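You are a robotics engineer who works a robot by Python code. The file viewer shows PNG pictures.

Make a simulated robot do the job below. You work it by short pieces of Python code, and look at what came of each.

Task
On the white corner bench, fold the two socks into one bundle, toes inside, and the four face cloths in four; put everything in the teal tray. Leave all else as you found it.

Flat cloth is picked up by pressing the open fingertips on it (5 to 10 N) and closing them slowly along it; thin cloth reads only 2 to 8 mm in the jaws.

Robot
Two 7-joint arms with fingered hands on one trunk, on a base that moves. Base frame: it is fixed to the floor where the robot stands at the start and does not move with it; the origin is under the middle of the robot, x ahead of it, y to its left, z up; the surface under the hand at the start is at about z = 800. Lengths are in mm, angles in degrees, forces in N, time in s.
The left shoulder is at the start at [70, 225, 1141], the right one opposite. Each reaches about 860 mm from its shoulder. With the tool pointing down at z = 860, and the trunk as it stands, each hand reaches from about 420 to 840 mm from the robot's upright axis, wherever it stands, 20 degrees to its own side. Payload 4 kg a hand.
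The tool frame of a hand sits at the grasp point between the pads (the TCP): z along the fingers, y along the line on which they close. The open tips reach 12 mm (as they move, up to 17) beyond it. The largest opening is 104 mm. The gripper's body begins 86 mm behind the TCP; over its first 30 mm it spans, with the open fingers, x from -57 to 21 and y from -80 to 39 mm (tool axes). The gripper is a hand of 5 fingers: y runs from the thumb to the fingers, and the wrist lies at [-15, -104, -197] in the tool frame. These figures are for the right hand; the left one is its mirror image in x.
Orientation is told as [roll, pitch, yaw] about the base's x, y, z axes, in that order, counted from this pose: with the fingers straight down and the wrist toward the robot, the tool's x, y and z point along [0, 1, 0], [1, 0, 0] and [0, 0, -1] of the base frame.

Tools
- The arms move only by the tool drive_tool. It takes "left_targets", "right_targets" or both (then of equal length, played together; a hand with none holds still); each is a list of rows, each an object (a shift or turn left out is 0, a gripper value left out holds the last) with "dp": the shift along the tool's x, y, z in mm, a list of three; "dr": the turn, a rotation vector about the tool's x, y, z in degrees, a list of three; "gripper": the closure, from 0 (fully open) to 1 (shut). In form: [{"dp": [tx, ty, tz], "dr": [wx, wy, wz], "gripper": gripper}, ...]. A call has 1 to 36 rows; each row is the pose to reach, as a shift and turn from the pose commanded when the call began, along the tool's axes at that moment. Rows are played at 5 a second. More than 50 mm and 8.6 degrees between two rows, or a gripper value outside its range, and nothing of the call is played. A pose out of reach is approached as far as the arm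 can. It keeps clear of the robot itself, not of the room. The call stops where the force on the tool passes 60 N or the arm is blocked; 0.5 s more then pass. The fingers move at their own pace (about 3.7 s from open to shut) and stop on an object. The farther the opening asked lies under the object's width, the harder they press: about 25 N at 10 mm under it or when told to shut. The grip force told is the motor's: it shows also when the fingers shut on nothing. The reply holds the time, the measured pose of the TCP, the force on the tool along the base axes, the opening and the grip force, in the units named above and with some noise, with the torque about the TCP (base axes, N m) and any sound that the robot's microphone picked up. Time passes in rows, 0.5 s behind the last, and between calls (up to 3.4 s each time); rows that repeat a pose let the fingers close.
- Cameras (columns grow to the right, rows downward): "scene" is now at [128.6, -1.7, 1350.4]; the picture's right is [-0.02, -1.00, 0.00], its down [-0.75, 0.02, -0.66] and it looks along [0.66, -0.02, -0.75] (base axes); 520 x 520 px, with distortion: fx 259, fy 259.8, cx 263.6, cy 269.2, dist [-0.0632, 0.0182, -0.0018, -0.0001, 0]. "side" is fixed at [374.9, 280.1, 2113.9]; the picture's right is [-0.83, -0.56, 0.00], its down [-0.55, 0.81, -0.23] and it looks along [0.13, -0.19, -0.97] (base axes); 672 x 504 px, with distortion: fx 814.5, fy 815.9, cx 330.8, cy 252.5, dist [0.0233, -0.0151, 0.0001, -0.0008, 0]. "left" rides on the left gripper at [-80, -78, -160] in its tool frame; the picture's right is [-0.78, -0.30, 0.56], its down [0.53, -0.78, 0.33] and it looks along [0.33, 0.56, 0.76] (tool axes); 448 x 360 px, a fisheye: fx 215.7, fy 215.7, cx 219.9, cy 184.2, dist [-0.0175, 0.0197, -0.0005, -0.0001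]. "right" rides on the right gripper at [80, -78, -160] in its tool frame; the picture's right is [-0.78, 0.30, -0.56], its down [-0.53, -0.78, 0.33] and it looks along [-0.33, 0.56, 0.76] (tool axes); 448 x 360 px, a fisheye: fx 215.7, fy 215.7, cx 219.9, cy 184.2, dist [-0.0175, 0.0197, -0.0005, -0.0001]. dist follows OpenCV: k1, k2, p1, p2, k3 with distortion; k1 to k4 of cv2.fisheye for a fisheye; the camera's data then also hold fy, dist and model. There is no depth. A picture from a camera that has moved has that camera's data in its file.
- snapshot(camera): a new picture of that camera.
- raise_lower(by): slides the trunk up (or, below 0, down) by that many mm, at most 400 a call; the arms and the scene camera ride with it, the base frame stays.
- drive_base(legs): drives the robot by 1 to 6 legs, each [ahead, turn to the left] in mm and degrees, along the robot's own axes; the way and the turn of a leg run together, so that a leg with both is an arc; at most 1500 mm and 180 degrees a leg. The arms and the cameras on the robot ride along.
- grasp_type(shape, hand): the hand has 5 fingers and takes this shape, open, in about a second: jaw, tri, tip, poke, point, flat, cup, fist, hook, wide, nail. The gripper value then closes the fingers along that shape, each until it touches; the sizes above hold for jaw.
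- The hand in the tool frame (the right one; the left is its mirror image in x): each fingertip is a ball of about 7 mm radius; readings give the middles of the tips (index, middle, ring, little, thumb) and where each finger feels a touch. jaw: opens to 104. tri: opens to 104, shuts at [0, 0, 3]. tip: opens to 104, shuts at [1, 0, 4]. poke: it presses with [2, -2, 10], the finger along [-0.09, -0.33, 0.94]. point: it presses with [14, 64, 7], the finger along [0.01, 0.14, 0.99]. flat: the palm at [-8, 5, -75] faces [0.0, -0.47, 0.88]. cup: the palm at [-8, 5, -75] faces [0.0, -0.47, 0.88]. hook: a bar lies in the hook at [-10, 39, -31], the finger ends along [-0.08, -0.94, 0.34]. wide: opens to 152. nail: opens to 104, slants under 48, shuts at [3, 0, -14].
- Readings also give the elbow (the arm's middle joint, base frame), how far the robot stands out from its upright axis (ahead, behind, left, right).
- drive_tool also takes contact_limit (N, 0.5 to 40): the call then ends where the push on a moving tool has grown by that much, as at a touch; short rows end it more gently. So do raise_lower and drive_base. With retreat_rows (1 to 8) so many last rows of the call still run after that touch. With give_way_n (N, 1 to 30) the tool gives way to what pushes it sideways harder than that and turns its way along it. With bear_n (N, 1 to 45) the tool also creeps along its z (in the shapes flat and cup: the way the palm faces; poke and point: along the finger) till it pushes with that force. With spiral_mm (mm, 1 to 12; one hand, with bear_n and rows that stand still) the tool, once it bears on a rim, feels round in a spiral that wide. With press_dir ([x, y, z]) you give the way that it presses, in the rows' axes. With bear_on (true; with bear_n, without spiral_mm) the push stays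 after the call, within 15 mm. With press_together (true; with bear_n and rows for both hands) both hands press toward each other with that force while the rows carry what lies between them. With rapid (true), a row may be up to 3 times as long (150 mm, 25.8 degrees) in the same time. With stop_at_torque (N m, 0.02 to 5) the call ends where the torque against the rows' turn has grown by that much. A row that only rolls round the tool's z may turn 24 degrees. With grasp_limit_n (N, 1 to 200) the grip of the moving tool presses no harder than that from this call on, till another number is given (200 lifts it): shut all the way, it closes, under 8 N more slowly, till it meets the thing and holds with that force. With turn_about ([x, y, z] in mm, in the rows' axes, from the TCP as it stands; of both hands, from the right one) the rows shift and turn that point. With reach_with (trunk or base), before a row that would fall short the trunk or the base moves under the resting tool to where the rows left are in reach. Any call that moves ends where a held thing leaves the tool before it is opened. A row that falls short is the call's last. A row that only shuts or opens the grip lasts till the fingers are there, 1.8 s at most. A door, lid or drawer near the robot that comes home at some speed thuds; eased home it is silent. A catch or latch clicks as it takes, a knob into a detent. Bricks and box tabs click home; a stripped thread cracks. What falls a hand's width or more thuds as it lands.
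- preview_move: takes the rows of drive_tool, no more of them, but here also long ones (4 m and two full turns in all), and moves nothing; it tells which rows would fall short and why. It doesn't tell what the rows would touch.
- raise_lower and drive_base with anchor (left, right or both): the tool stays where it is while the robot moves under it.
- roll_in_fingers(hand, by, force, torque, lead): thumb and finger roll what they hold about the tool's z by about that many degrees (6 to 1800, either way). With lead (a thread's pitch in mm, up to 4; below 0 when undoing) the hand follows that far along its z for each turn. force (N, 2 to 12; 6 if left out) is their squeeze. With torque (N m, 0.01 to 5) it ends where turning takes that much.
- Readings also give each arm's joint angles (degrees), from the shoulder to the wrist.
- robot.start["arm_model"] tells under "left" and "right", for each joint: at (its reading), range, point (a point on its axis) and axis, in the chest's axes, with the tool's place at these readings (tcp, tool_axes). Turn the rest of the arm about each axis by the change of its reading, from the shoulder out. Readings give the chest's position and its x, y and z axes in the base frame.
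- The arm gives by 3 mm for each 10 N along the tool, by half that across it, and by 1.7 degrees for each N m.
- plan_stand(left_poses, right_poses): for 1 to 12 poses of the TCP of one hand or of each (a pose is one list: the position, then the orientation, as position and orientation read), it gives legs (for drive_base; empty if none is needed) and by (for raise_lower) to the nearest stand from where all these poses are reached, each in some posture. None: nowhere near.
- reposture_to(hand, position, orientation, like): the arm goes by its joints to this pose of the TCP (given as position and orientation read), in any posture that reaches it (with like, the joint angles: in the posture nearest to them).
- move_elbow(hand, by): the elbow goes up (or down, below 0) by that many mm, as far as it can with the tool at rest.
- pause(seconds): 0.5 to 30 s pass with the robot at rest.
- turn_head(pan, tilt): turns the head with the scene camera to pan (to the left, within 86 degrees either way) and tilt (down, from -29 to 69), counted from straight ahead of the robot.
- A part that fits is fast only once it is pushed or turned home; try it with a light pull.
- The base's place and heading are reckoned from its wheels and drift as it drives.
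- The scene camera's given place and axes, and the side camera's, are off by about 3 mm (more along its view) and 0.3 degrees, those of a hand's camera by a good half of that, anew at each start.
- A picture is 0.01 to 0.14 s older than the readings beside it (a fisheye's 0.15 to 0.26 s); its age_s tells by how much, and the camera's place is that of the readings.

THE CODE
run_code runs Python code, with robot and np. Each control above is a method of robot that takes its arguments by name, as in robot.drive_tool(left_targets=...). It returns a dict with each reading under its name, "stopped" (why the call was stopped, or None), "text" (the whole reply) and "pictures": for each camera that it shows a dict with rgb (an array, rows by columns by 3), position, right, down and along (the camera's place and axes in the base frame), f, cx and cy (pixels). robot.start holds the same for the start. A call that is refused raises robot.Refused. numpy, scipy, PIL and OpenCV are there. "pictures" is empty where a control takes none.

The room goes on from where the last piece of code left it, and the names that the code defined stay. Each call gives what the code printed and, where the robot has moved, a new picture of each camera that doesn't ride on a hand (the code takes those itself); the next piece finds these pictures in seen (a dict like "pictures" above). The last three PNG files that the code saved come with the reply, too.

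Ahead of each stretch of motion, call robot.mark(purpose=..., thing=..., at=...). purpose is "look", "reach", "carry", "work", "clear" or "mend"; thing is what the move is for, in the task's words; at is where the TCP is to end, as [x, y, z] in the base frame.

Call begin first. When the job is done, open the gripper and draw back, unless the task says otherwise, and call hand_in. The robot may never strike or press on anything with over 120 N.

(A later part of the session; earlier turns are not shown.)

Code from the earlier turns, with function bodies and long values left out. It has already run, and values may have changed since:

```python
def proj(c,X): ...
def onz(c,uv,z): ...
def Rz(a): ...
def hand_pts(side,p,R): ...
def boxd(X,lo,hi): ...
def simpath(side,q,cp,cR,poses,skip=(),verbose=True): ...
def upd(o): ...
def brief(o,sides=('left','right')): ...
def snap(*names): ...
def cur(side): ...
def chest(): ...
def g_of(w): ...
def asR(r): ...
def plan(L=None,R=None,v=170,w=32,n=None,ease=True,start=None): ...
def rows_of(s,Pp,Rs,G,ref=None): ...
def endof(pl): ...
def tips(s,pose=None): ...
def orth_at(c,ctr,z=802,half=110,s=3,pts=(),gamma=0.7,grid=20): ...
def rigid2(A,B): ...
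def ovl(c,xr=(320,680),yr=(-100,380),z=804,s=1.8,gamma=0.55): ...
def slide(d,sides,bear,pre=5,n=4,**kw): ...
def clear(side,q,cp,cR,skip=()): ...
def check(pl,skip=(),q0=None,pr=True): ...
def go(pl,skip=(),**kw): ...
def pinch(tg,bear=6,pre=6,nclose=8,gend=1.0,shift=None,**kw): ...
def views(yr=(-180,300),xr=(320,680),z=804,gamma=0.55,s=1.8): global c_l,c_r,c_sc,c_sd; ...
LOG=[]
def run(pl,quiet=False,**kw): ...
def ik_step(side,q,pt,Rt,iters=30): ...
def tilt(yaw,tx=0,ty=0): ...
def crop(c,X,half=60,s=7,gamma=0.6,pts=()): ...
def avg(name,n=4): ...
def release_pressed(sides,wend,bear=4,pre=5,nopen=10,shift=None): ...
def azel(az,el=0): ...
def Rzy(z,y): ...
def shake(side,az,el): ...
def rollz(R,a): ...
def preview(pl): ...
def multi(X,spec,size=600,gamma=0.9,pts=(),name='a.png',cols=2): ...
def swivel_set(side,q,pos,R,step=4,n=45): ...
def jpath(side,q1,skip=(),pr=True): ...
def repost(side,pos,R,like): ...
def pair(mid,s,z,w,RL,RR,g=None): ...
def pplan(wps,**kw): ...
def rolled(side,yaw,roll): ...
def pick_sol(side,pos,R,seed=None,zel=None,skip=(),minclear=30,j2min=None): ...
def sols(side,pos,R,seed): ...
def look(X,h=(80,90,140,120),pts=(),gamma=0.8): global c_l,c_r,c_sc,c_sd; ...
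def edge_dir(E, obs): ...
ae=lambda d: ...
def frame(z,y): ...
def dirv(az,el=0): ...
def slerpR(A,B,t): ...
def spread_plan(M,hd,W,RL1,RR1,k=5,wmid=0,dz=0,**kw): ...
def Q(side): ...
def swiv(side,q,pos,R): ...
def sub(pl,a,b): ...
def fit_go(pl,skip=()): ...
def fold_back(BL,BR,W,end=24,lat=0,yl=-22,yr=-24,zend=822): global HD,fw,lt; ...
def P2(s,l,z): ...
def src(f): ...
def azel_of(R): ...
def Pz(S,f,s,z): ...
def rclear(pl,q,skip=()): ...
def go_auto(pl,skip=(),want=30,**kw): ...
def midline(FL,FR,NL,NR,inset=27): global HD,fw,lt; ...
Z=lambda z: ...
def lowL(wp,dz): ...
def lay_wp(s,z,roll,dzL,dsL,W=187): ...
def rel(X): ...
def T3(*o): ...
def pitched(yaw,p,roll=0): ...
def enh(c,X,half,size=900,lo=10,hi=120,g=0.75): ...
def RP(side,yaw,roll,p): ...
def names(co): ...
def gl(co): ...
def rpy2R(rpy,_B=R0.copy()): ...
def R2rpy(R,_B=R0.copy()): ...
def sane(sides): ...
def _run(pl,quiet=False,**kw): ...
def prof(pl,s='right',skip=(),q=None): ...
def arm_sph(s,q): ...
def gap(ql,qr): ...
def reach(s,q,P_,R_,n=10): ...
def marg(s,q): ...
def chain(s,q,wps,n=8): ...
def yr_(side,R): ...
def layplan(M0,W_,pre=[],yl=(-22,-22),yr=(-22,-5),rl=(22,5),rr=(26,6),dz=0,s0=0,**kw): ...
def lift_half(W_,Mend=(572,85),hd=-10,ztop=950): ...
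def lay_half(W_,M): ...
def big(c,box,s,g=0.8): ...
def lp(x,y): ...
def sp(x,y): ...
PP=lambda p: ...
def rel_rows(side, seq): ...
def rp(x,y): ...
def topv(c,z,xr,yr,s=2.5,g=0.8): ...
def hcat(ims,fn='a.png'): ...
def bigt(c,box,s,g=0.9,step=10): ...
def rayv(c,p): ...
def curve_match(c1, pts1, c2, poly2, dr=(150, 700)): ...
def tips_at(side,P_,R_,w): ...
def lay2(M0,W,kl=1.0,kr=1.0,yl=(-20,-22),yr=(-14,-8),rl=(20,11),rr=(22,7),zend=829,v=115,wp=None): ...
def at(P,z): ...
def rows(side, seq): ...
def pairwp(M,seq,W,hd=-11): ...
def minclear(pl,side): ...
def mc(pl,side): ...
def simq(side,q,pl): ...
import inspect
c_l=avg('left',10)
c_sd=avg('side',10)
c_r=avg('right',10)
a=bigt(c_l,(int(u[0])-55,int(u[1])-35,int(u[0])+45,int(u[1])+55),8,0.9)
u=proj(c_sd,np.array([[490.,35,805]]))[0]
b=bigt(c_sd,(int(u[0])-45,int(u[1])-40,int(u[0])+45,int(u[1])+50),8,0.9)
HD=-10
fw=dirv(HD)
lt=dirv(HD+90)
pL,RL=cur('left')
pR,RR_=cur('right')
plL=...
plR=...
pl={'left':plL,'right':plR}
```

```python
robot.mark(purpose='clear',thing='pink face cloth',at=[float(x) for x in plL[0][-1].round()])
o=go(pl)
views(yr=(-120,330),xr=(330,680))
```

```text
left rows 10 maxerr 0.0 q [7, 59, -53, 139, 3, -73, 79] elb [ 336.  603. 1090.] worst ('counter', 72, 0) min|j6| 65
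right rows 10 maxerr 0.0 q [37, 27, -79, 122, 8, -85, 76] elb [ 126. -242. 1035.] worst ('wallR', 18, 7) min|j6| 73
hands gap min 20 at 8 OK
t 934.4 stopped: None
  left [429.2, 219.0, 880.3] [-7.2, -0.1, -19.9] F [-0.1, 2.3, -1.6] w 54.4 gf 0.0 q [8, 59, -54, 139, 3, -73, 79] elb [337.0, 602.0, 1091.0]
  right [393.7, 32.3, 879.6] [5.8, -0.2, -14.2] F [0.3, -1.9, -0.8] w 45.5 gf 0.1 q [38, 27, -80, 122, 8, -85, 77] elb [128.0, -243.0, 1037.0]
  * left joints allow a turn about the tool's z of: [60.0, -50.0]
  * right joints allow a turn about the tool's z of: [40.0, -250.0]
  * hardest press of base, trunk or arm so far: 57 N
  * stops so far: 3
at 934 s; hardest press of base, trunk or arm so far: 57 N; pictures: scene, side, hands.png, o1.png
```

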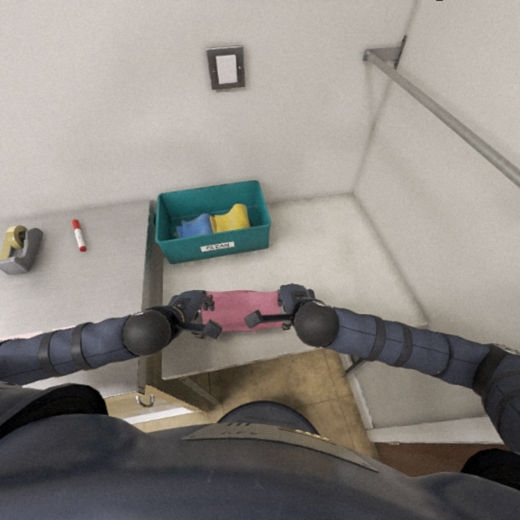

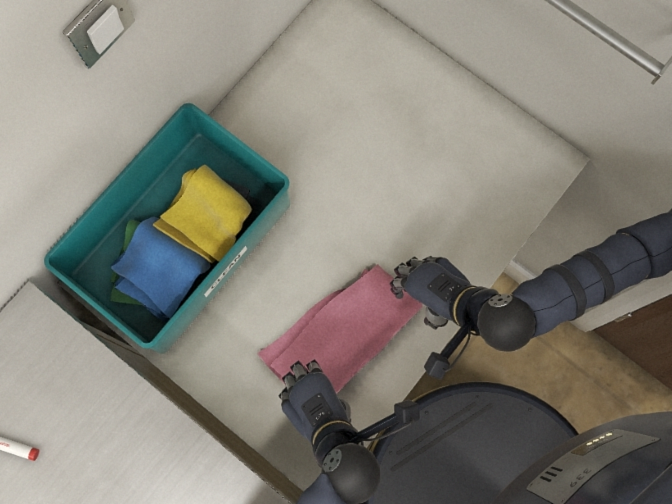

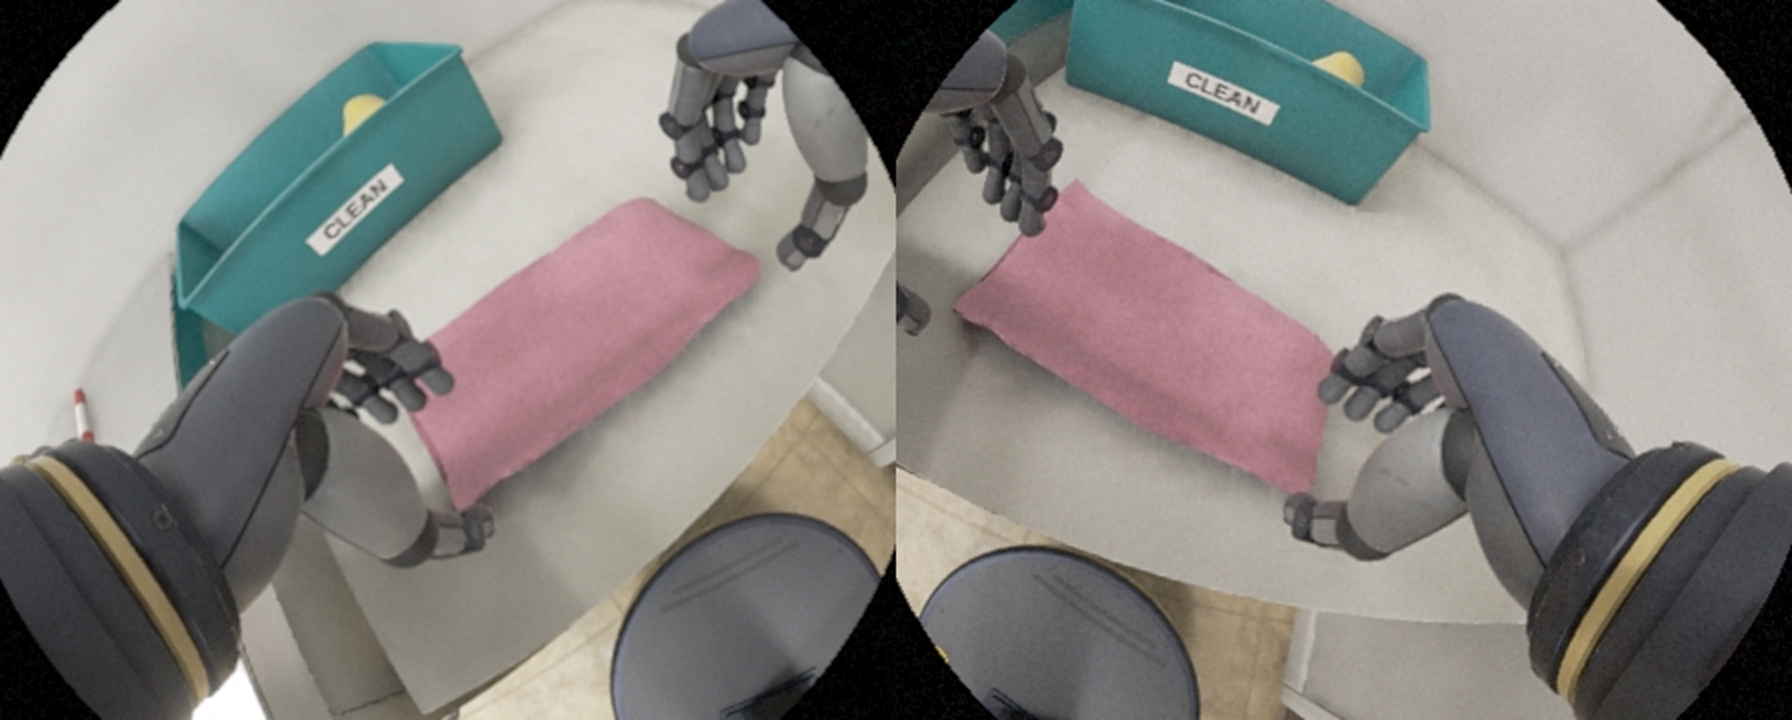

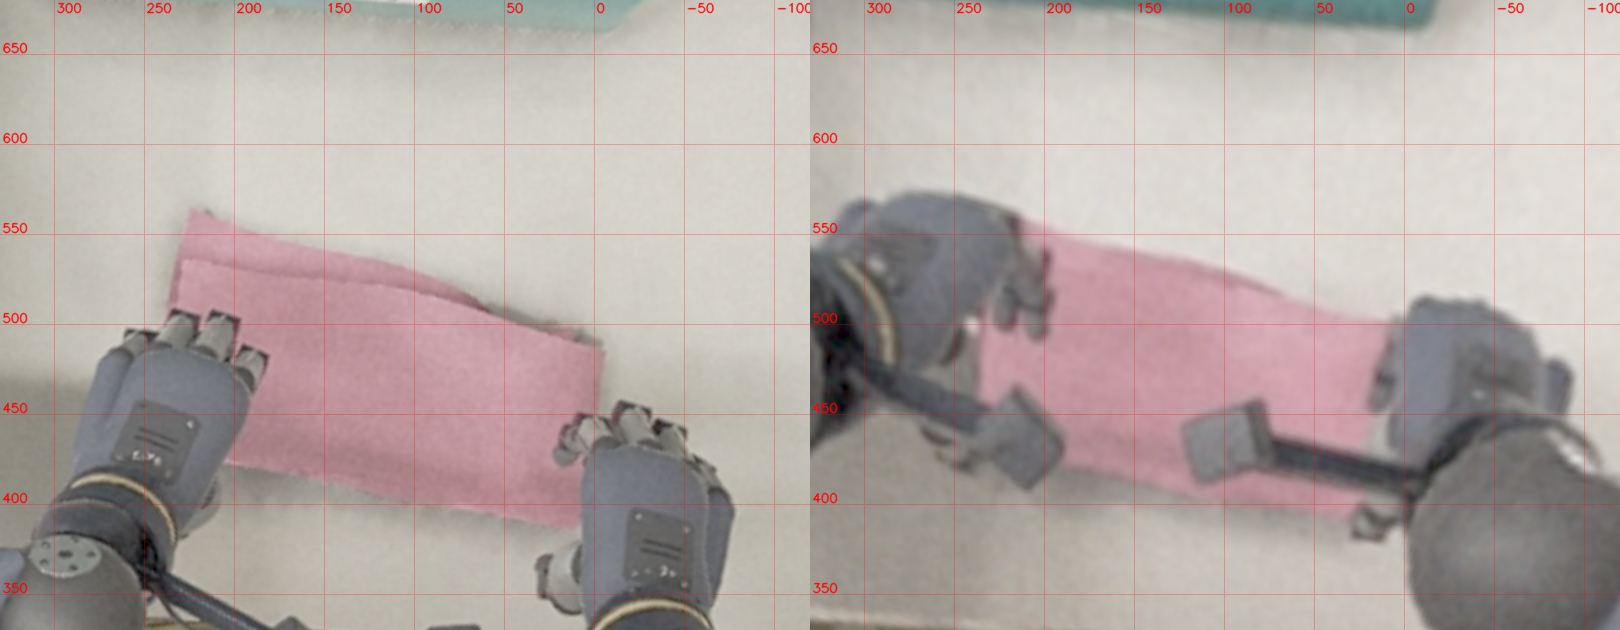

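```python
c_l,c_r,c_sd,c_sc=avg('left'),avg('right'),avg('side'),avg('scene')
hcat([topv(c,808,(350,600),(-40,280),2.2,0.7) for c in (c_l,c_r)],'a.png')
hcat([topv(c_sd,860,(640,900),(-40,320),2.4,0.7),topv(c_sc,860,(640,900),(-40,320),2.4,0.7)],'b.png')
```

```text
at 934 s; hardest press of base, trunk or arm so far: 57 N; pictures: a.png, b.png
```

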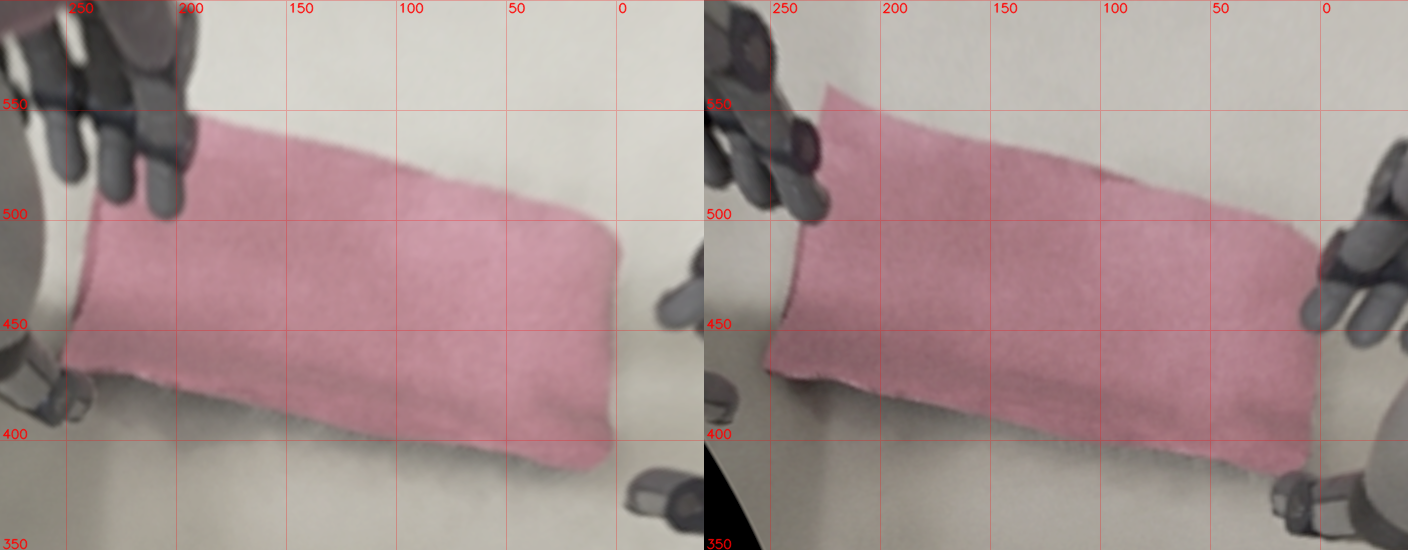

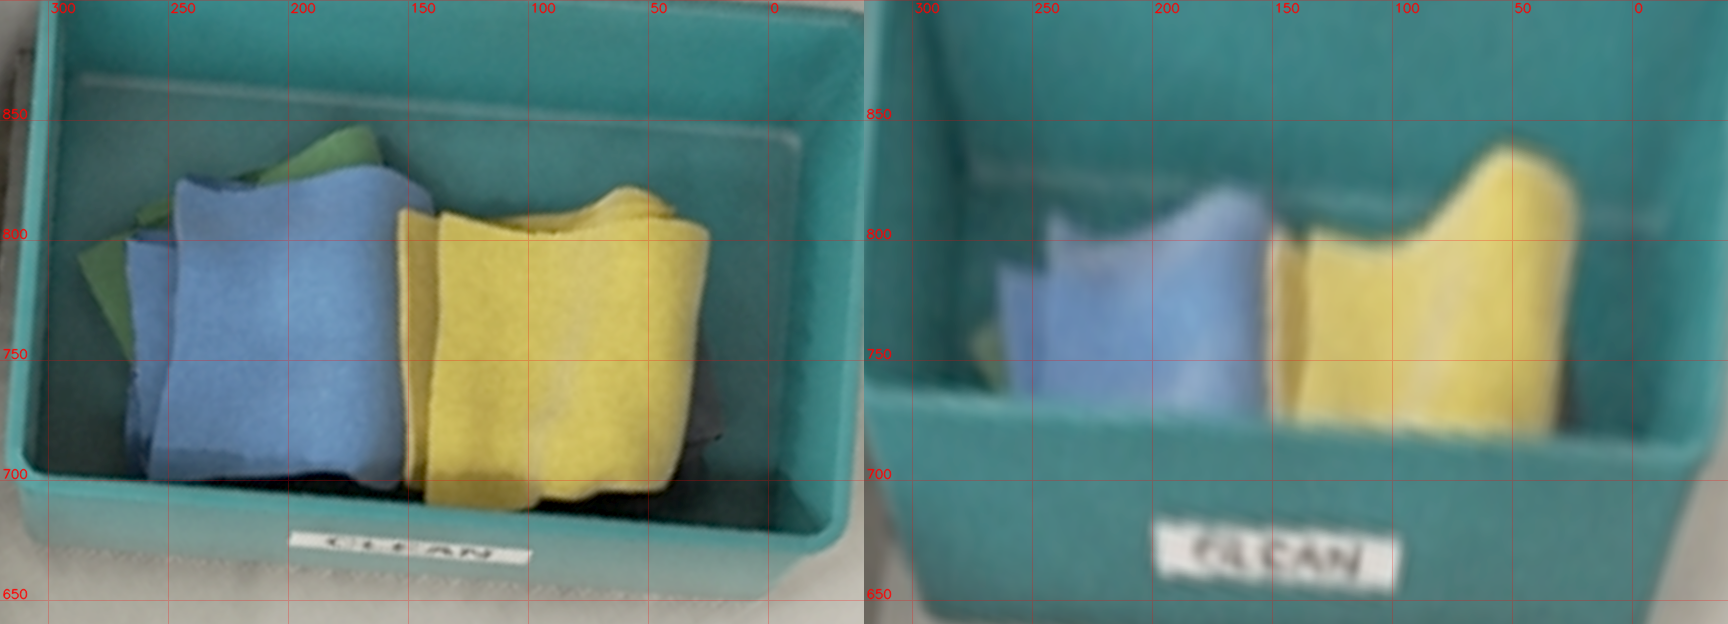

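```python
def desc(R):
    y=R[:,1]; z=R[:,2]
    return [round(float(np.degrees(np.arctan2(y[1],y[0])))), z.round(2).tolist()]
for i in range(len(LOG)-16,len(LOG)):
    pl_=LOG[i][0]
    print(i,{s:(len(v[0]),v[0][0].round().astype(int).tolist(),v[0][-1].round().astype(int).tolist(),desc(v[1][-1]),round(float(v[2][-1]),2)) for s,v in pl_.items()})
```

```text
185 {'left': (11, [747, 92, 885], [745, 66, 880], [-94, [0.12, 0.13, -0.98]], 0.56)}
186 {'left': (8, [745, 63, 882], [743, 50, 925], [-97, [0.07, -0.35, -0.93]], 0.38)}
187 {'left': (15, [742, 51, 932], [550, 180, 1035], [-44, [-0.39, -0.4, -0.83]], 0.63), 'right': (15, [552, -195, 1055], [566, -281, 1143], [-96, [0.98, -0.1, 0.14]], 0.71)}
188 {'right': (7, [570, -283, 1144], [627, -296, 1154], [-96, [0.98, -0.1, 0.14]], 0.74)}
189 {'right': (7, [626, -297, 1154], [626, -297, 1154], [-96, [0.98, -0.11, 0.14]], 1.0)}
190 {'right': (15, [623, -289, 1152], [528, 15, 1188], [-44, [0.65, 0.68, -0.34]], 1.0)}
191 {'left': (10, [549, 180, 1036], [541, 128, 1044], [10, [0.13, -0.73, -0.67]], 0.63)}
192 {'left': (6, [540, 125, 1041], [544, 94, 1013], [10, [0.13, -0.73, -0.67]], 0.65)}
193 {'left': (9, [545, 94, 1013], [546, 94, 1015], [10, [0.13, -0.73, -0.67]], 1.0)}
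194 {'left': (12, [549, 99, 1017], [609, 215, 1080], [-20, [-0.15, -0.41, -0.9]], 1.0), 'right': (12, [528, 14, 1186], [575, 21, 1080], [-29, [0.2, 0.37, -0.91]], 1.0)}
195 {'left': (18, [614, 214, 1077], [420, 246, 831], [-22, [-0.08, -0.19, -0.98]], 1.0), 'right': (18, [581, 20, 1073], [403, 51, 831], [-22, [0.15, 0.38, -0.91]], 1.0)}
196 {'left': (11, [415, 246, 829], [366, 250, 856], [-23, [-0.07, -0.16, -0.98]], 0.62), 'right': (11, [393, 52, 830], [375, 25, 868], [-22, [0.05, 0.13, -0.99]], 0.6)}
197 {'left': (7, [376, 248, 857], [486, 215, 826], [-16, [-0.02, -0.08, -1.0]], 0.54), 'right': (7, [383, 25, 868], [464, 25, 826], [1, [-0.0, 0.09, -1.0]], 0.54)}
198 {'left': (13, [486, 214, 819], [592, 190, 950], [-15, [-0.06, -0.23, -0.97]], 1.0), 'right': (13, [464, 28, 820], [560, 6, 950], [-10, [0.04, 0.24, -0.97]], 1.0)}
199 {'left': (13, [587, 192, 945], [441, 218, 826], [-20, [-0.04, -0.11, -0.99]], 1.0), 'right': (13, [554, 7, 945], [409, 35, 826], [-9, [0.02, 0.1, -0.99]], 1.0)}
200 {'left': (10, [439, 217, 825], [429, 219, 880], [-20, [-0.04, -0.12, -0.99]], 0.46), 'right': (10, [406, 36, 827], [394, 32, 880], [-14, [0.03, 0.1, -0.99]], 0.56)}
at 934 s; hardest press of base, trunk or arm so far: 57 N; pictures: none, as the robot has not moved
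```

```python
for i in range(176,187):
    pl_=LOG[i][0]
    print(i,{s:(len(v[0]),v[0][0].round().astype(int).tolist(),v[0][-1].round().astype(int).tolist(),desc(v[1][-1]),round(float(v[2][-1]),2)) for s,v in pl_.items()})
for i in range(181,187):
    v=LOG[i][0].get('left')
    if v is not None:
        print(i); 
        for p,R,g in zip(*v): print('   ',p.round().astype(int).tolist(),desc(R),round(float(g),2))
```

```text
176 {'left': (5, [583, 178, 967], [589, 176, 983], [-14, [-0.06, -0.23, -0.97]], 1.0), 'right': (5, [550, -5, 967], [556, -6, 983], [-10, [0.03, 0.24, -0.97]], 1.0)}
177 {'left': (15, [592, 175, 975], [455, 205, 827], [-21, [-0.04, -0.1, -0.99]], 1.0), 'right': (15, [558, -7, 975], [417, 24, 827], [-9, [0.02, 0.1, -0.99]], 1.0)}
178 {'left': (16, [455, 205, 834], [591, 163, 864], [-18, [-0.06, -0.18, -0.98]], 1.0), 'right': (16, [417, 24, 834], [554, -17, 864], [-9, [0.02, 0.15, -0.99]], 1.0)}
179 {'left': (6, [592, 163, 872], [600, 169, 952], [-17, [-0.07, -0.23, -0.97]], 1.0), 'right': (6, [556, -18, 872], [563, -11, 952], [-9, [0.04, 0.22, -0.97]], 1.0)}
180 {'left': (13, [598, 170, 946], [459, 209, 826], [-21, [-0.04, -0.11, -0.99]], 1.0), 'right': (13, [562, -11, 946], [422, 27, 826], [-8, [0.01, 0.1, -0.99]], 1.0)}
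181 {'left': (10, [456, 209, 827], [430, 214, 880], [-30, [-0.06, -0.11, -0.99]], 0.44), 'right': (10, [419, 28, 826], [393, 18, 882], [-14, [0.03, 0.12, -0.99]], 0.6)}
182 {'left': (14, [431, 212, 881], [470, 124, 836], [-101, [-0.05, 0.01, -1.0]], 0.04), 'right': (14, [399, 12, 883], [552, -190, 1050], [-74, [0.86, 0.25, -0.44]], 0.71)}
183 {'left': (16, [470, 121, 827], [748, 214, 990], [-92, [0.11, 0.58, -0.81]], 1.0)}
184 {'left': (11, [749, 215, 979], [747, 96, 888], [-93, [0.13, 0.33, -0.93]], 1.0)}
185 {'left': (11, [747, 92, 885], [745, 66, 880], [-94, [0.12, 0.13, -0.98]], 0.56)}
186 {'left': (8, [745, 63, 882], [743, 50, 925], [-97, [0.07, -0.35, -0.93]], 0.38)}
181
    [456, 209, 827] [-21, [-0.04, -0.11, -0.99]] 0.93
    [454, 209, 826] [-21, [-0.04, -0.11, -0.99]] 0.87
    [451, 210, 826] [-21, [-0.04, -0.11, -0.99]] 0.8
    [446, 211, 826] [-21, [-0.04, -0.11, -0.99]] 0.75
    [441, 212, 826] [-21, [-0.04, -0.11, -0.99]] 0.7
    [437, 213, 827] [-21, [-0.04, -0.11, -0.99]] 0.65
    [432, 214, 827] [-21, [-0.04, -0.11, -0.99]] 0.6
    [429, 214, 842] [-21, [-0.04, -0.11, -0.99]] 0.55
    [429, 214, 861] [-25, [-0.05, -0.11, -0.99]] 0.5
    [430, 214, 880] [-30, [-0.06, -0.11, -0.99]] 0.44
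182
    [431, 212, 881] [-32, [-0.06, -0.1, -0.99]] 0.43
    [434, 207, 882] [-37, [-0.07, -0.09, -0.99]] 0.4
    [438, 199, 883] [-43, [-0.08, -0.08, -0.99]] 0.36
    [443, 191, 884] [-50, [-0.08, -0.07, -0.99]] 0.32
    [447, 181, 884] [-57, [-0.08, -0.05, -1.0]] 0.28
    [452, 171, 882] [-65, [-0.08, -0.04, -1.0]] 0.24
    [456, 161, 880] [-72, [-0.07, -0.02, -1.0]] 0.2
    [461, 151, 878] [-80, [-0.07, -0.01, -1.0]] 0.16
    [465, 138, 871] [-86, [-0.06, -0.01, -1.0]] 0.12
    [469, 126, 862] [-92, [-0.06, 0.0, -1.0]] 0.09
    [470, 124, 853] [-97, [-0.05, 0.01, -1.0]] 0.06
    [470, 124, 845] [-99, [-0.05, 0.01, -1.0]] 0.05
    [470, 124, 839] [-100, [-0.05, 0.01, -1.0]] 0.04
    [470, 124, 836] [-101, [-0.05, 0.01, -1.0]] 0.04
183
    [470, 121, 827] [-100, [-0.05, -0.0, -1.0]] 1.0
    [470, 121, 849] [-100, [-0.05, 0.0, -1.0]] 1.0
    [472, 123, 880] [-100, [-0.05, 0.01, -1.0]] 1.0
    [480, 126, 912] [-99, [-0.02, 0.04, -1.0]] 1.0
    [496, 131, 942] [-99, [0.01, 0.06, -1.0]] 1.0
    [515, 137, 968] [-98, [0.03, 0.1, -0.99]] 1.0
    [539, 145, 989] [-97, [0.05, 0.16, -0.99]] 1.0
    [567, 153, 1007] [-96, [0.07, 0.22, -0.97]] 1.0
    [596, 162, 1021] [-95, [0.08, 0.28, -0.96]] 1.0
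    [626, 172, 1033] [-94, [0.09, 0.35, -0.93]] 1.0
    [657, 182, 1042] [-94, [0.1, 0.41, -0.91]] 1.0
    [688, 192, 1045] [-93, [0.1, 0.47, -0.87]] 1.0
    [724, 205, 1038] [-92, [0.11, 0.53, -0.84]] 1.0
    [743, 212, 1024] [-92, [0.11, 0.57, -0.82]] 1.0
    [747, 214, 1003] [-92, [0.11, 0.58, -0.81]] 1.0
    [748, 214, 990] [-92, [0.11, 0.58, -0.81]] 1.0
184
    [749, 215, 979] [-92, [0.11, 0.59, -0.8]] 1.0
    [750, 212, 967] [-92, [0.11, 0.58, -0.81]] 1.0
    [750, 203, 956] [-92, [0.11, 0.58, -0.81]] 1.0
    [750, 185, 948] [-92, [0.12, 0.57, -0.82]] 1.0
    [750, 169, 939] [-92, [0.12, 0.55, -0.83]] 1.0
    [749, 154, 929] [-92, [0.12, 0.53, -0.84]] 1.0
    [749, 139, 919] [-92, [0.12, 0.49, -0.86]] 1.0
    [748, 124, 908] [-92, [0.13, 0.46, -0.88]] 1.0
    [748, 110, 898] [-92, [0.13, 0.4, -0.9]] 1.0
    [747, 101, 891] [-93, [0.13, 0.36, -0.93]] 1.0
    [747, 96, 888] [-93, [0.13, 0.33, -0.93]] 1.0
185
    [747, 92, 885] [-93, [0.13, 0.3, -0.95]] 1.0
    [746, 88, 881] [-93, [0.12, 0.27, -0.96]] 1.0
    [746, 85, 878] [-94, [0.12, 0.23, -0.96]] 1.0
    [746, 82, 876] [-94, [0.12, 0.2, -0.97]] 1.0
    [746, 79, 876] [-94, [0.12, 0.19, -0.98]] 0.91
    [746, 77, 877] [-94, [0.12, 0.18, -0.98]] 0.83
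    [746, 74, 877] [-94, [0.12, 0.16, -0.98]] 0.74
    [746, 72, 878] [-94, [0.12, 0.16, -0.98]] 0.69
    [746, 70, 878] [-94, [0.12, 0.15, -0.98]] 0.65
    [745, 68, 879] [-94, [0.12, 0.14, -0.98]] 0.6
    [745, 66, 880] [-94, [0.12, 0.13, -0.98]] 0.56
186
    [745, 63, 882] [-95, [0.11, 0.05, -0.99]] 0.53
    [745, 61, 884] [-95, [0.1, -0.02, -0.99]] 0.49
    [745, 58, 886] [-96, [0.1, -0.1, -0.99]] 0.46
    [745, 56, 890] [-96, [0.09, -0.17, -0.98]] 0.44
    [745, 53, 893] [-96, [0.08, -0.24, -0.97]] 0.41
    [745, 51, 897] [-97, [0.07, -0.32, -0.95]] 0.38
    [744, 50, 911] [-97, [0.07, -0.33, -0.94]] 0.38
    [743, 50, 925] [-97, [0.07, -0.35, -0.93]] 0.38
at 934 s; hardest press of base, trunk or arm so far: 57 N; pictures: none, as the robot has not moved
```

```python
vR=LOG[182][0]['right']
for p,R,g in zip(*vR): print('   ',p.round().astype(int).tolist(),desc(R),round(float(g),2))
Rp=rolled('left',-99.5,3); Tp=np.array([458.5,121.5,836.])
pL,RL=cur('left')
plL=plan(L=[((441,186,885),rolled('left',-50,5),g_of(74)),((453,142,877),rolled('left',-82,4),g_of(90)),(at(Tp,858),rolled('left',-96,3),g_of(98)),(Tp,Rp,g_of(100))],n=14)['left']
plR=plan(R=[((458,-32,902),vR[1][4],0.6),((535,-110,985),vR[1][9],0.6)],n=len(plL[0]))['right']
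pl={'left':plL,'right':plR}; print(len(plL[0]),len(plR[0]))
r=check(pl); prof(pl,'right'); prof(pl,'left')
for p,R,g in zip(*plL): print('   ',p.round().astype(int).tolist(),desc(R),round(float(g),2))
```

```text
[399, 12, 883] [-15, [0.05, 0.14, -0.99]] 0.6
    [412, 1, 887] [-19, [0.1, 0.18, -0.98]] 0.61
    [431, -14, 892] [-24, [0.18, 0.23, -0.96]] 0.62
    [452, -28, 900] [-30, [0.27, 0.28, -0.92]] 0.63
    [474, -40, 908] [-35, [0.36, 0.31, -0.88]] 0.64
    [498, -50, 918] [-41, [0.44, 0.33, -0.83]] 0.65
    [520, -61, 930] [-47, [0.52, 0.35, -0.78]] 0.66
    [537, -74, 944] [-52, [0.6, 0.35, -0.72]] 0.66
    [550, -95, 962] [-58, [0.68, 0.34, -0.65]] 0.68
    [560, -119, 983] [-64, [0.75, 0.32, -0.58]] 0.69
    [562, -143, 1005] [-68, [0.8, 0.29, -0.52]] 0.7
    [559, -166, 1026] [-71, [0.83, 0.27, -0.48]] 0.7
    [555, -182, 1042] [-73, [0.85, 0.26, -0.45]] 0.71
    [552, -190, 1050] [-74, [0.86, 0.25, -0.44]] 0.71
14 14
left rows 14 maxerr 0.1 q [43, 49, -75, 106, 74, -45, -27] elb [ 438.  515. 1108.] worst ('counter', 95, 0) min|j6| 45
right rows 14 maxerr 0.1 q [26, 31, -52, 115, -12, -64, 122] elb [  75. -245. 1019.] worst ('wallR', -5, 5) min|j6| 63
hands gap min 25 at 0 NOT OK
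[('wallR', 21), ('wallR', 18), ('wallR', 13), ('wallR', 6), ('wallR', 1), ('wallR', -2), ('wallR', -5), ('wallR', -5), ('wallR', -4), ('wallR', -2), ('wallR', 0), ('wallR', 4), ('wallR', 8), ('wallR', 12), ('wallR', 14)]
[('count', 92), ('count', 95), ('count', 103), ('count', 114), ('count', 118), ('count', 123), ('count', 128), ('count', 130), ('count', 130), ('count', 129), ('count', 128), ('count', 127), ('count', 121), ('count', 112), ('count', 102)]
    [430, 217, 881] [-22, [-0.04, -0.11, -0.99]] 0.45
    [432, 213, 882] [-26, [-0.05, -0.11, -0.99]] 0.42
    [434, 206, 884] [-33, [-0.06, -0.09, -0.99]] 0.39
    [437, 198, 885] [-40, [-0.06, -0.08, -0.99]] 0.35
    [440, 190, 885] [-46, [-0.07, -0.06, -1.0]] 0.31
    [442, 182, 885] [-53, [-0.07, -0.05, -1.0]] 0.27
    [445, 173, 884] [-60, [-0.07, -0.04, -1.0]] 0.24
    [447, 164, 883] [-67, [-0.07, -0.03, -1.0]] 0.21
    [450, 154, 880] [-74, [-0.07, -0.02, -1.0]] 0.18
    [452, 144, 878] [-80, [-0.07, -0.01, -1.0]] 0.14
    [455, 133, 873] [-87, [-0.06, -0.0, -1.0]] 0.11
    [458, 123, 863] [-94, [-0.06, 0.0, -1.0]] 0.07
    [458, 122, 849] [-98, [-0.05, 0.01, -1.0]] 0.05
    [458, 122, 836] [-100, [-0.05, 0.01, -1.0]] 0.04
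at 934 s; hardest press of base, trunk or arm so far: 57 N; pictures: none, as the robot has not moved
```

```python
import itertools
def minc(pl,s):
    cp_,cR_=chest(); q=Q(s); m=999; em=0
    for p_,R_ in zip(pl[s][0],pl[s][1]):
        q,e,er=ik_step(s,q,cR_.T@(p_-cp_),cR_.T@R_); m=min(m,clear(s,q,cp_,cR_,())[1]); em=max(em,e,er)
    return m,round(em,1),q.round().astype(int).tolist()
res_=[]
for (x,y,z),yaw,roll in itertools.product([(520,-70,930),(540,-90,930),(560,-110,950),(520,-90,900)],[-35,-50,-65],[6,20,35]):
    pr_=plan(R=[((x,y,z),rolled('right',yaw,roll),0.6)],n=14)
    if len(pr_['right'][0])!=14: continue
    res_.append((minc(pr_,'right'),(x,y,z),yaw,roll))
res_.sort(key=lambda t:-t[0][0])
for t in res_[:14]: print(t)
```

```text
((22, np.float64(0.2), [46, 11, -62, 95, 7, -109, 97]), (520, -70, 930), -65, 6)
((22, np.float64(0.2), [48, 11, -61, 91, 9, -105, 96]), (540, -90, 930), -65, 6)
((22, np.float64(0.1), [51, 12, -60, 87, 11, -104, 93]), (560, -110, 950), -65, 6)
((22, np.float64(0.2), [44, 14, -63, 93, 7, -103, 98]), (520, -90, 900), -65, 6)
((21, np.float64(0.2), [47, 17, -64, 100, 12, -99, 88]), (520, -70, 930), -50, 6)
((21, np.float64(0.2), [39, 17, -60, 104, 2, -98, 105]), (520, -70, 930), -65, 20)
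((21, np.float64(0.1), [49, 17, -63, 96, 14, -96, 86]), (540, -90, 930), -50, 6)
((21, np.float64(0.1), [41, 17, -59, 100, 4, -95, 103]), (540, -90, 930), -65, 20)
((21, np.float64(0.2), [52, 17, -62, 92, 17, -94, 83]), (560, -110, 950), -50, 6)
((21, np.float64(0.2), [45, 19, -65, 98, 11, -94, 88]), (520, -90, 900), -50, 6)
((21, np.float64(0.1), [37, 20, -60, 101, 2, -93, 105]), (520, -90, 900), -65, 20)
((20, np.float64(0.2), [45, 18, -57, 97, 8, -94, 101]), (560, -110, 950), -65, 20)
((19, np.float64(0.1), [48, 23, -66, 103, 18, -88, 78]), (520, -70, 930), -35, 6)
((18, np.float64(0.1), [41, 23, -61, 107, 10, -87, 95]), (520, -70, 930), -50, 20)
at 934 s; hardest press of base, trunk or arm so far: 57 N; pictures: none, as the robot has not moved
```

```python
plR=plan(R=[((548,-105,945),rolled('right',-55,14),0.55)],n=14)['right']
pl={'left':plL,'right':plR}; print(len(plR[0]))
prof(pl,'right')
robot.mark(purpose='reach',thing='pink face cloth',at=[458,122,836])
o=go(pl)
views(yr=(-120,330),xr=(330,680))
```

```text
14
[('wallR', 21), ('wallR', 21), ('wallR', 20), ('wallR', 20), ('wallR', 20), ('wallR', 20), ('wallR', 21), ('wallR', 22), ('wallR', 24), ('wallR', 27), ('wallR', 29), ('wallR', 32), ('wallR', 36), ('wallR', 38), ('wallR', 39)]
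left rows 14 maxerr 0.1 q [43, 49, -75, 106, 74, -45, -27] elb [ 438.  515. 1108.] worst ('counter', 95, 0) min|j6| 45
right rows 14 maxerr 0.1 q [47, 20, -60, 98, 13, -92, 92] elb [ 189. -229. 1065.] worst ('wallR', 20, 1) min|j6| 85
hands gap min 23 at 0 OK
t 937.6 stopped: None
  left [459.2, 121.6, 835.6] [-2.9, 0.0, -99.4] F [-0.1, 1.0, -0.8] w 96.9 gf 0.0 q [42, 48, -74, 106, 74, -46, -27] elb [435.0, 516.0, 1104.0]
  right [548.1, -105.2, 944.6] [13.9, 0.2, -54.9] F [-1.9, 0.7, -0.4] w 46.2 gf 0.0 q [47, 20, -59, 98, 13, -92, 91] elb [188.0, -228.0, 1064.0]
  * left joints allow a turn about the tool's z of: [170.0, -140.0]
  * right joints allow a turn about the tool's z of: [40.0, -240.0]
  * hardest press of base, trunk or arm so far: 57 N
  * stops so far: 3
at 938 s; hardest press of base, trunk or arm so far: 57 N; pictures: scene, side, hands.png, o1.png
```

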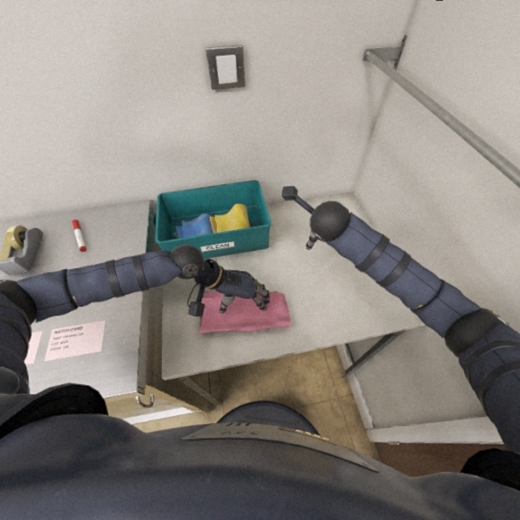

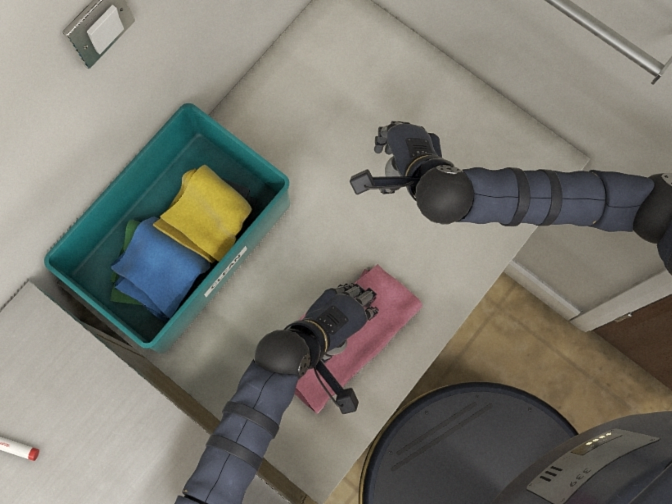

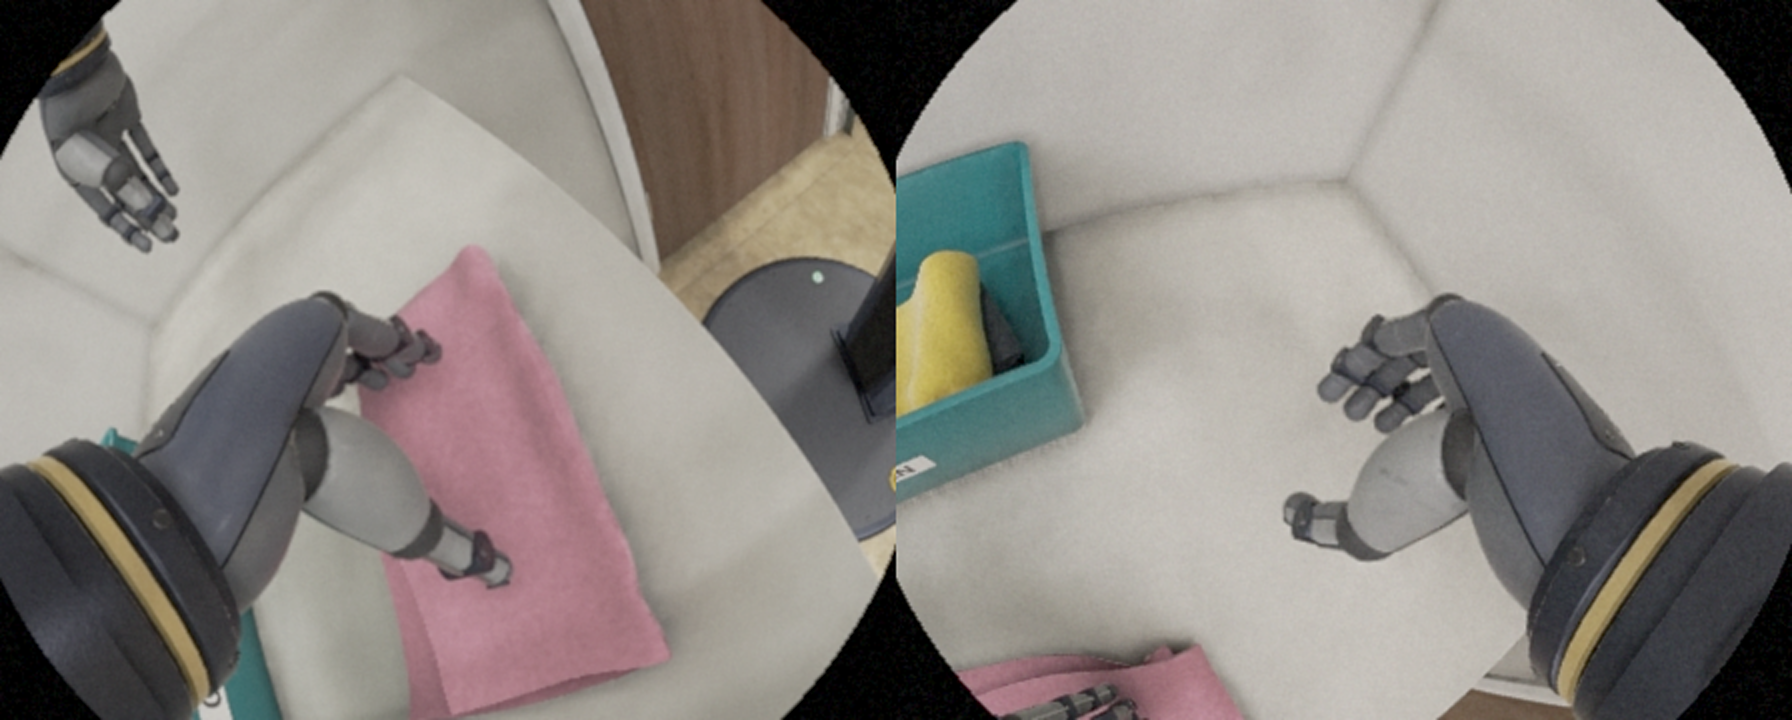

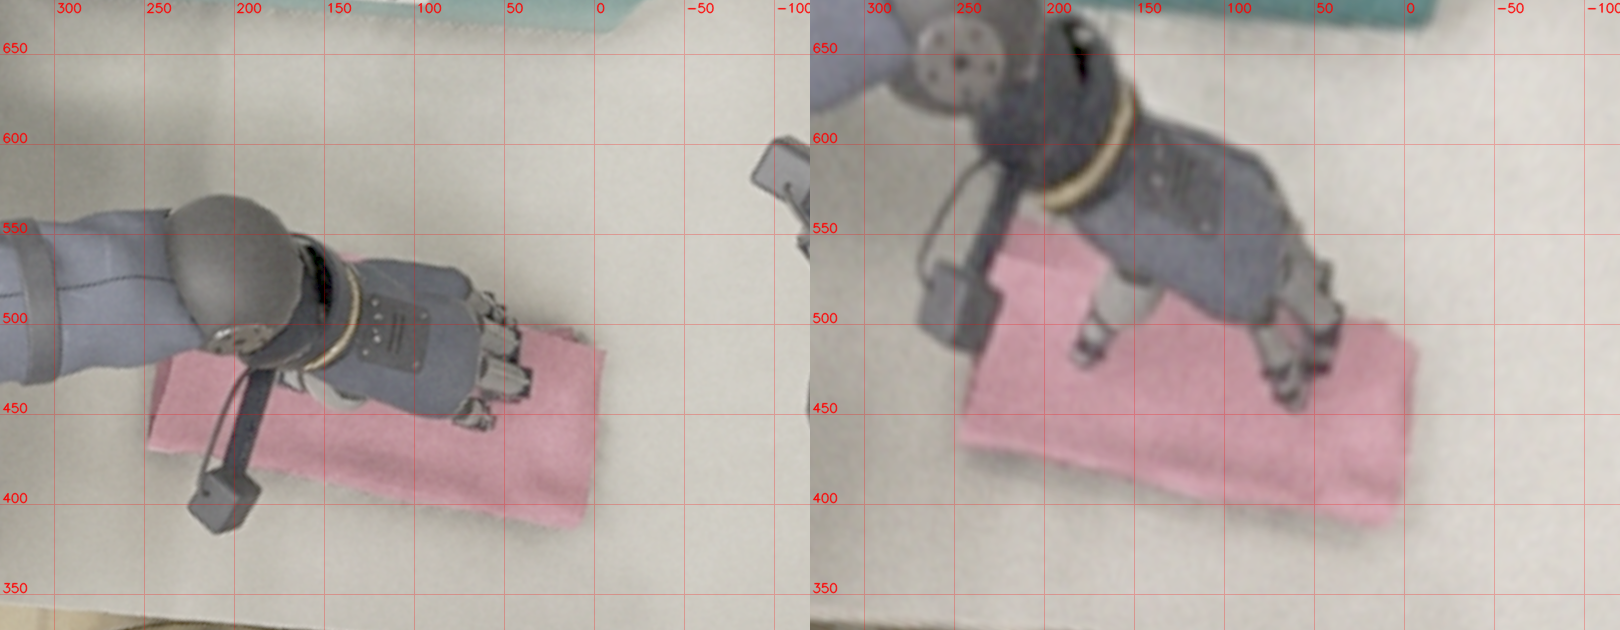

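```python
c_r=avg('right',10)
a=bigt(c_r,(40,305,190,360),10,0.8)
hcat([a],'b.png')
```

```text
at 938 s; hardest press of base, trunk or arm so far: 57 N; pictures: b.png
```

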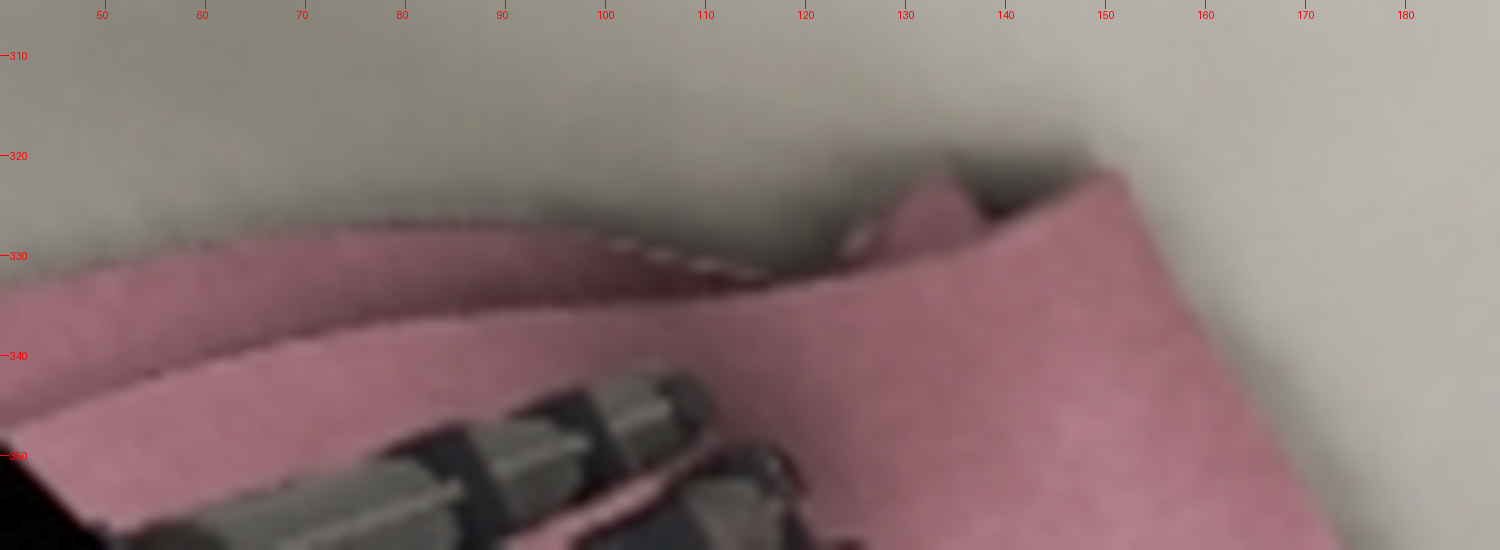

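```python
robot.mark(purpose='work',thing='pink face cloth',at=[459,122,818])
o=pinch({'left':[459,122,820]},bear=8,pre=6,nclose=18,grasp_limit_n=16)
views(yr=(-120,330),xr=(330,680))
```

```text
t 944.9 stopped: None
  left [458.1, 120.2, 815.7] [-2.5, -0.5, -99.3] F [-0.9, 0.7, 8.0] w 20.0 gf 16.5 q [40, 47, -74, 103, 73, -43, -30] elb [430.0, 512.0, 1095.0]
  * left_mean force: [-0.47, 0.95, 8.07]
  * right_mean force: [-0.75, -0.18, 0.55]
  * left joints allow a turn about the tool's z of: [170.0, -150.0]
  * hardest press of base, trunk or arm so far: 57 N
  * stops so far: 3
at 945 s; hardest press of base, trunk or arm so far: 57 N; pictures: scene, side, hands.png, o1.png
```

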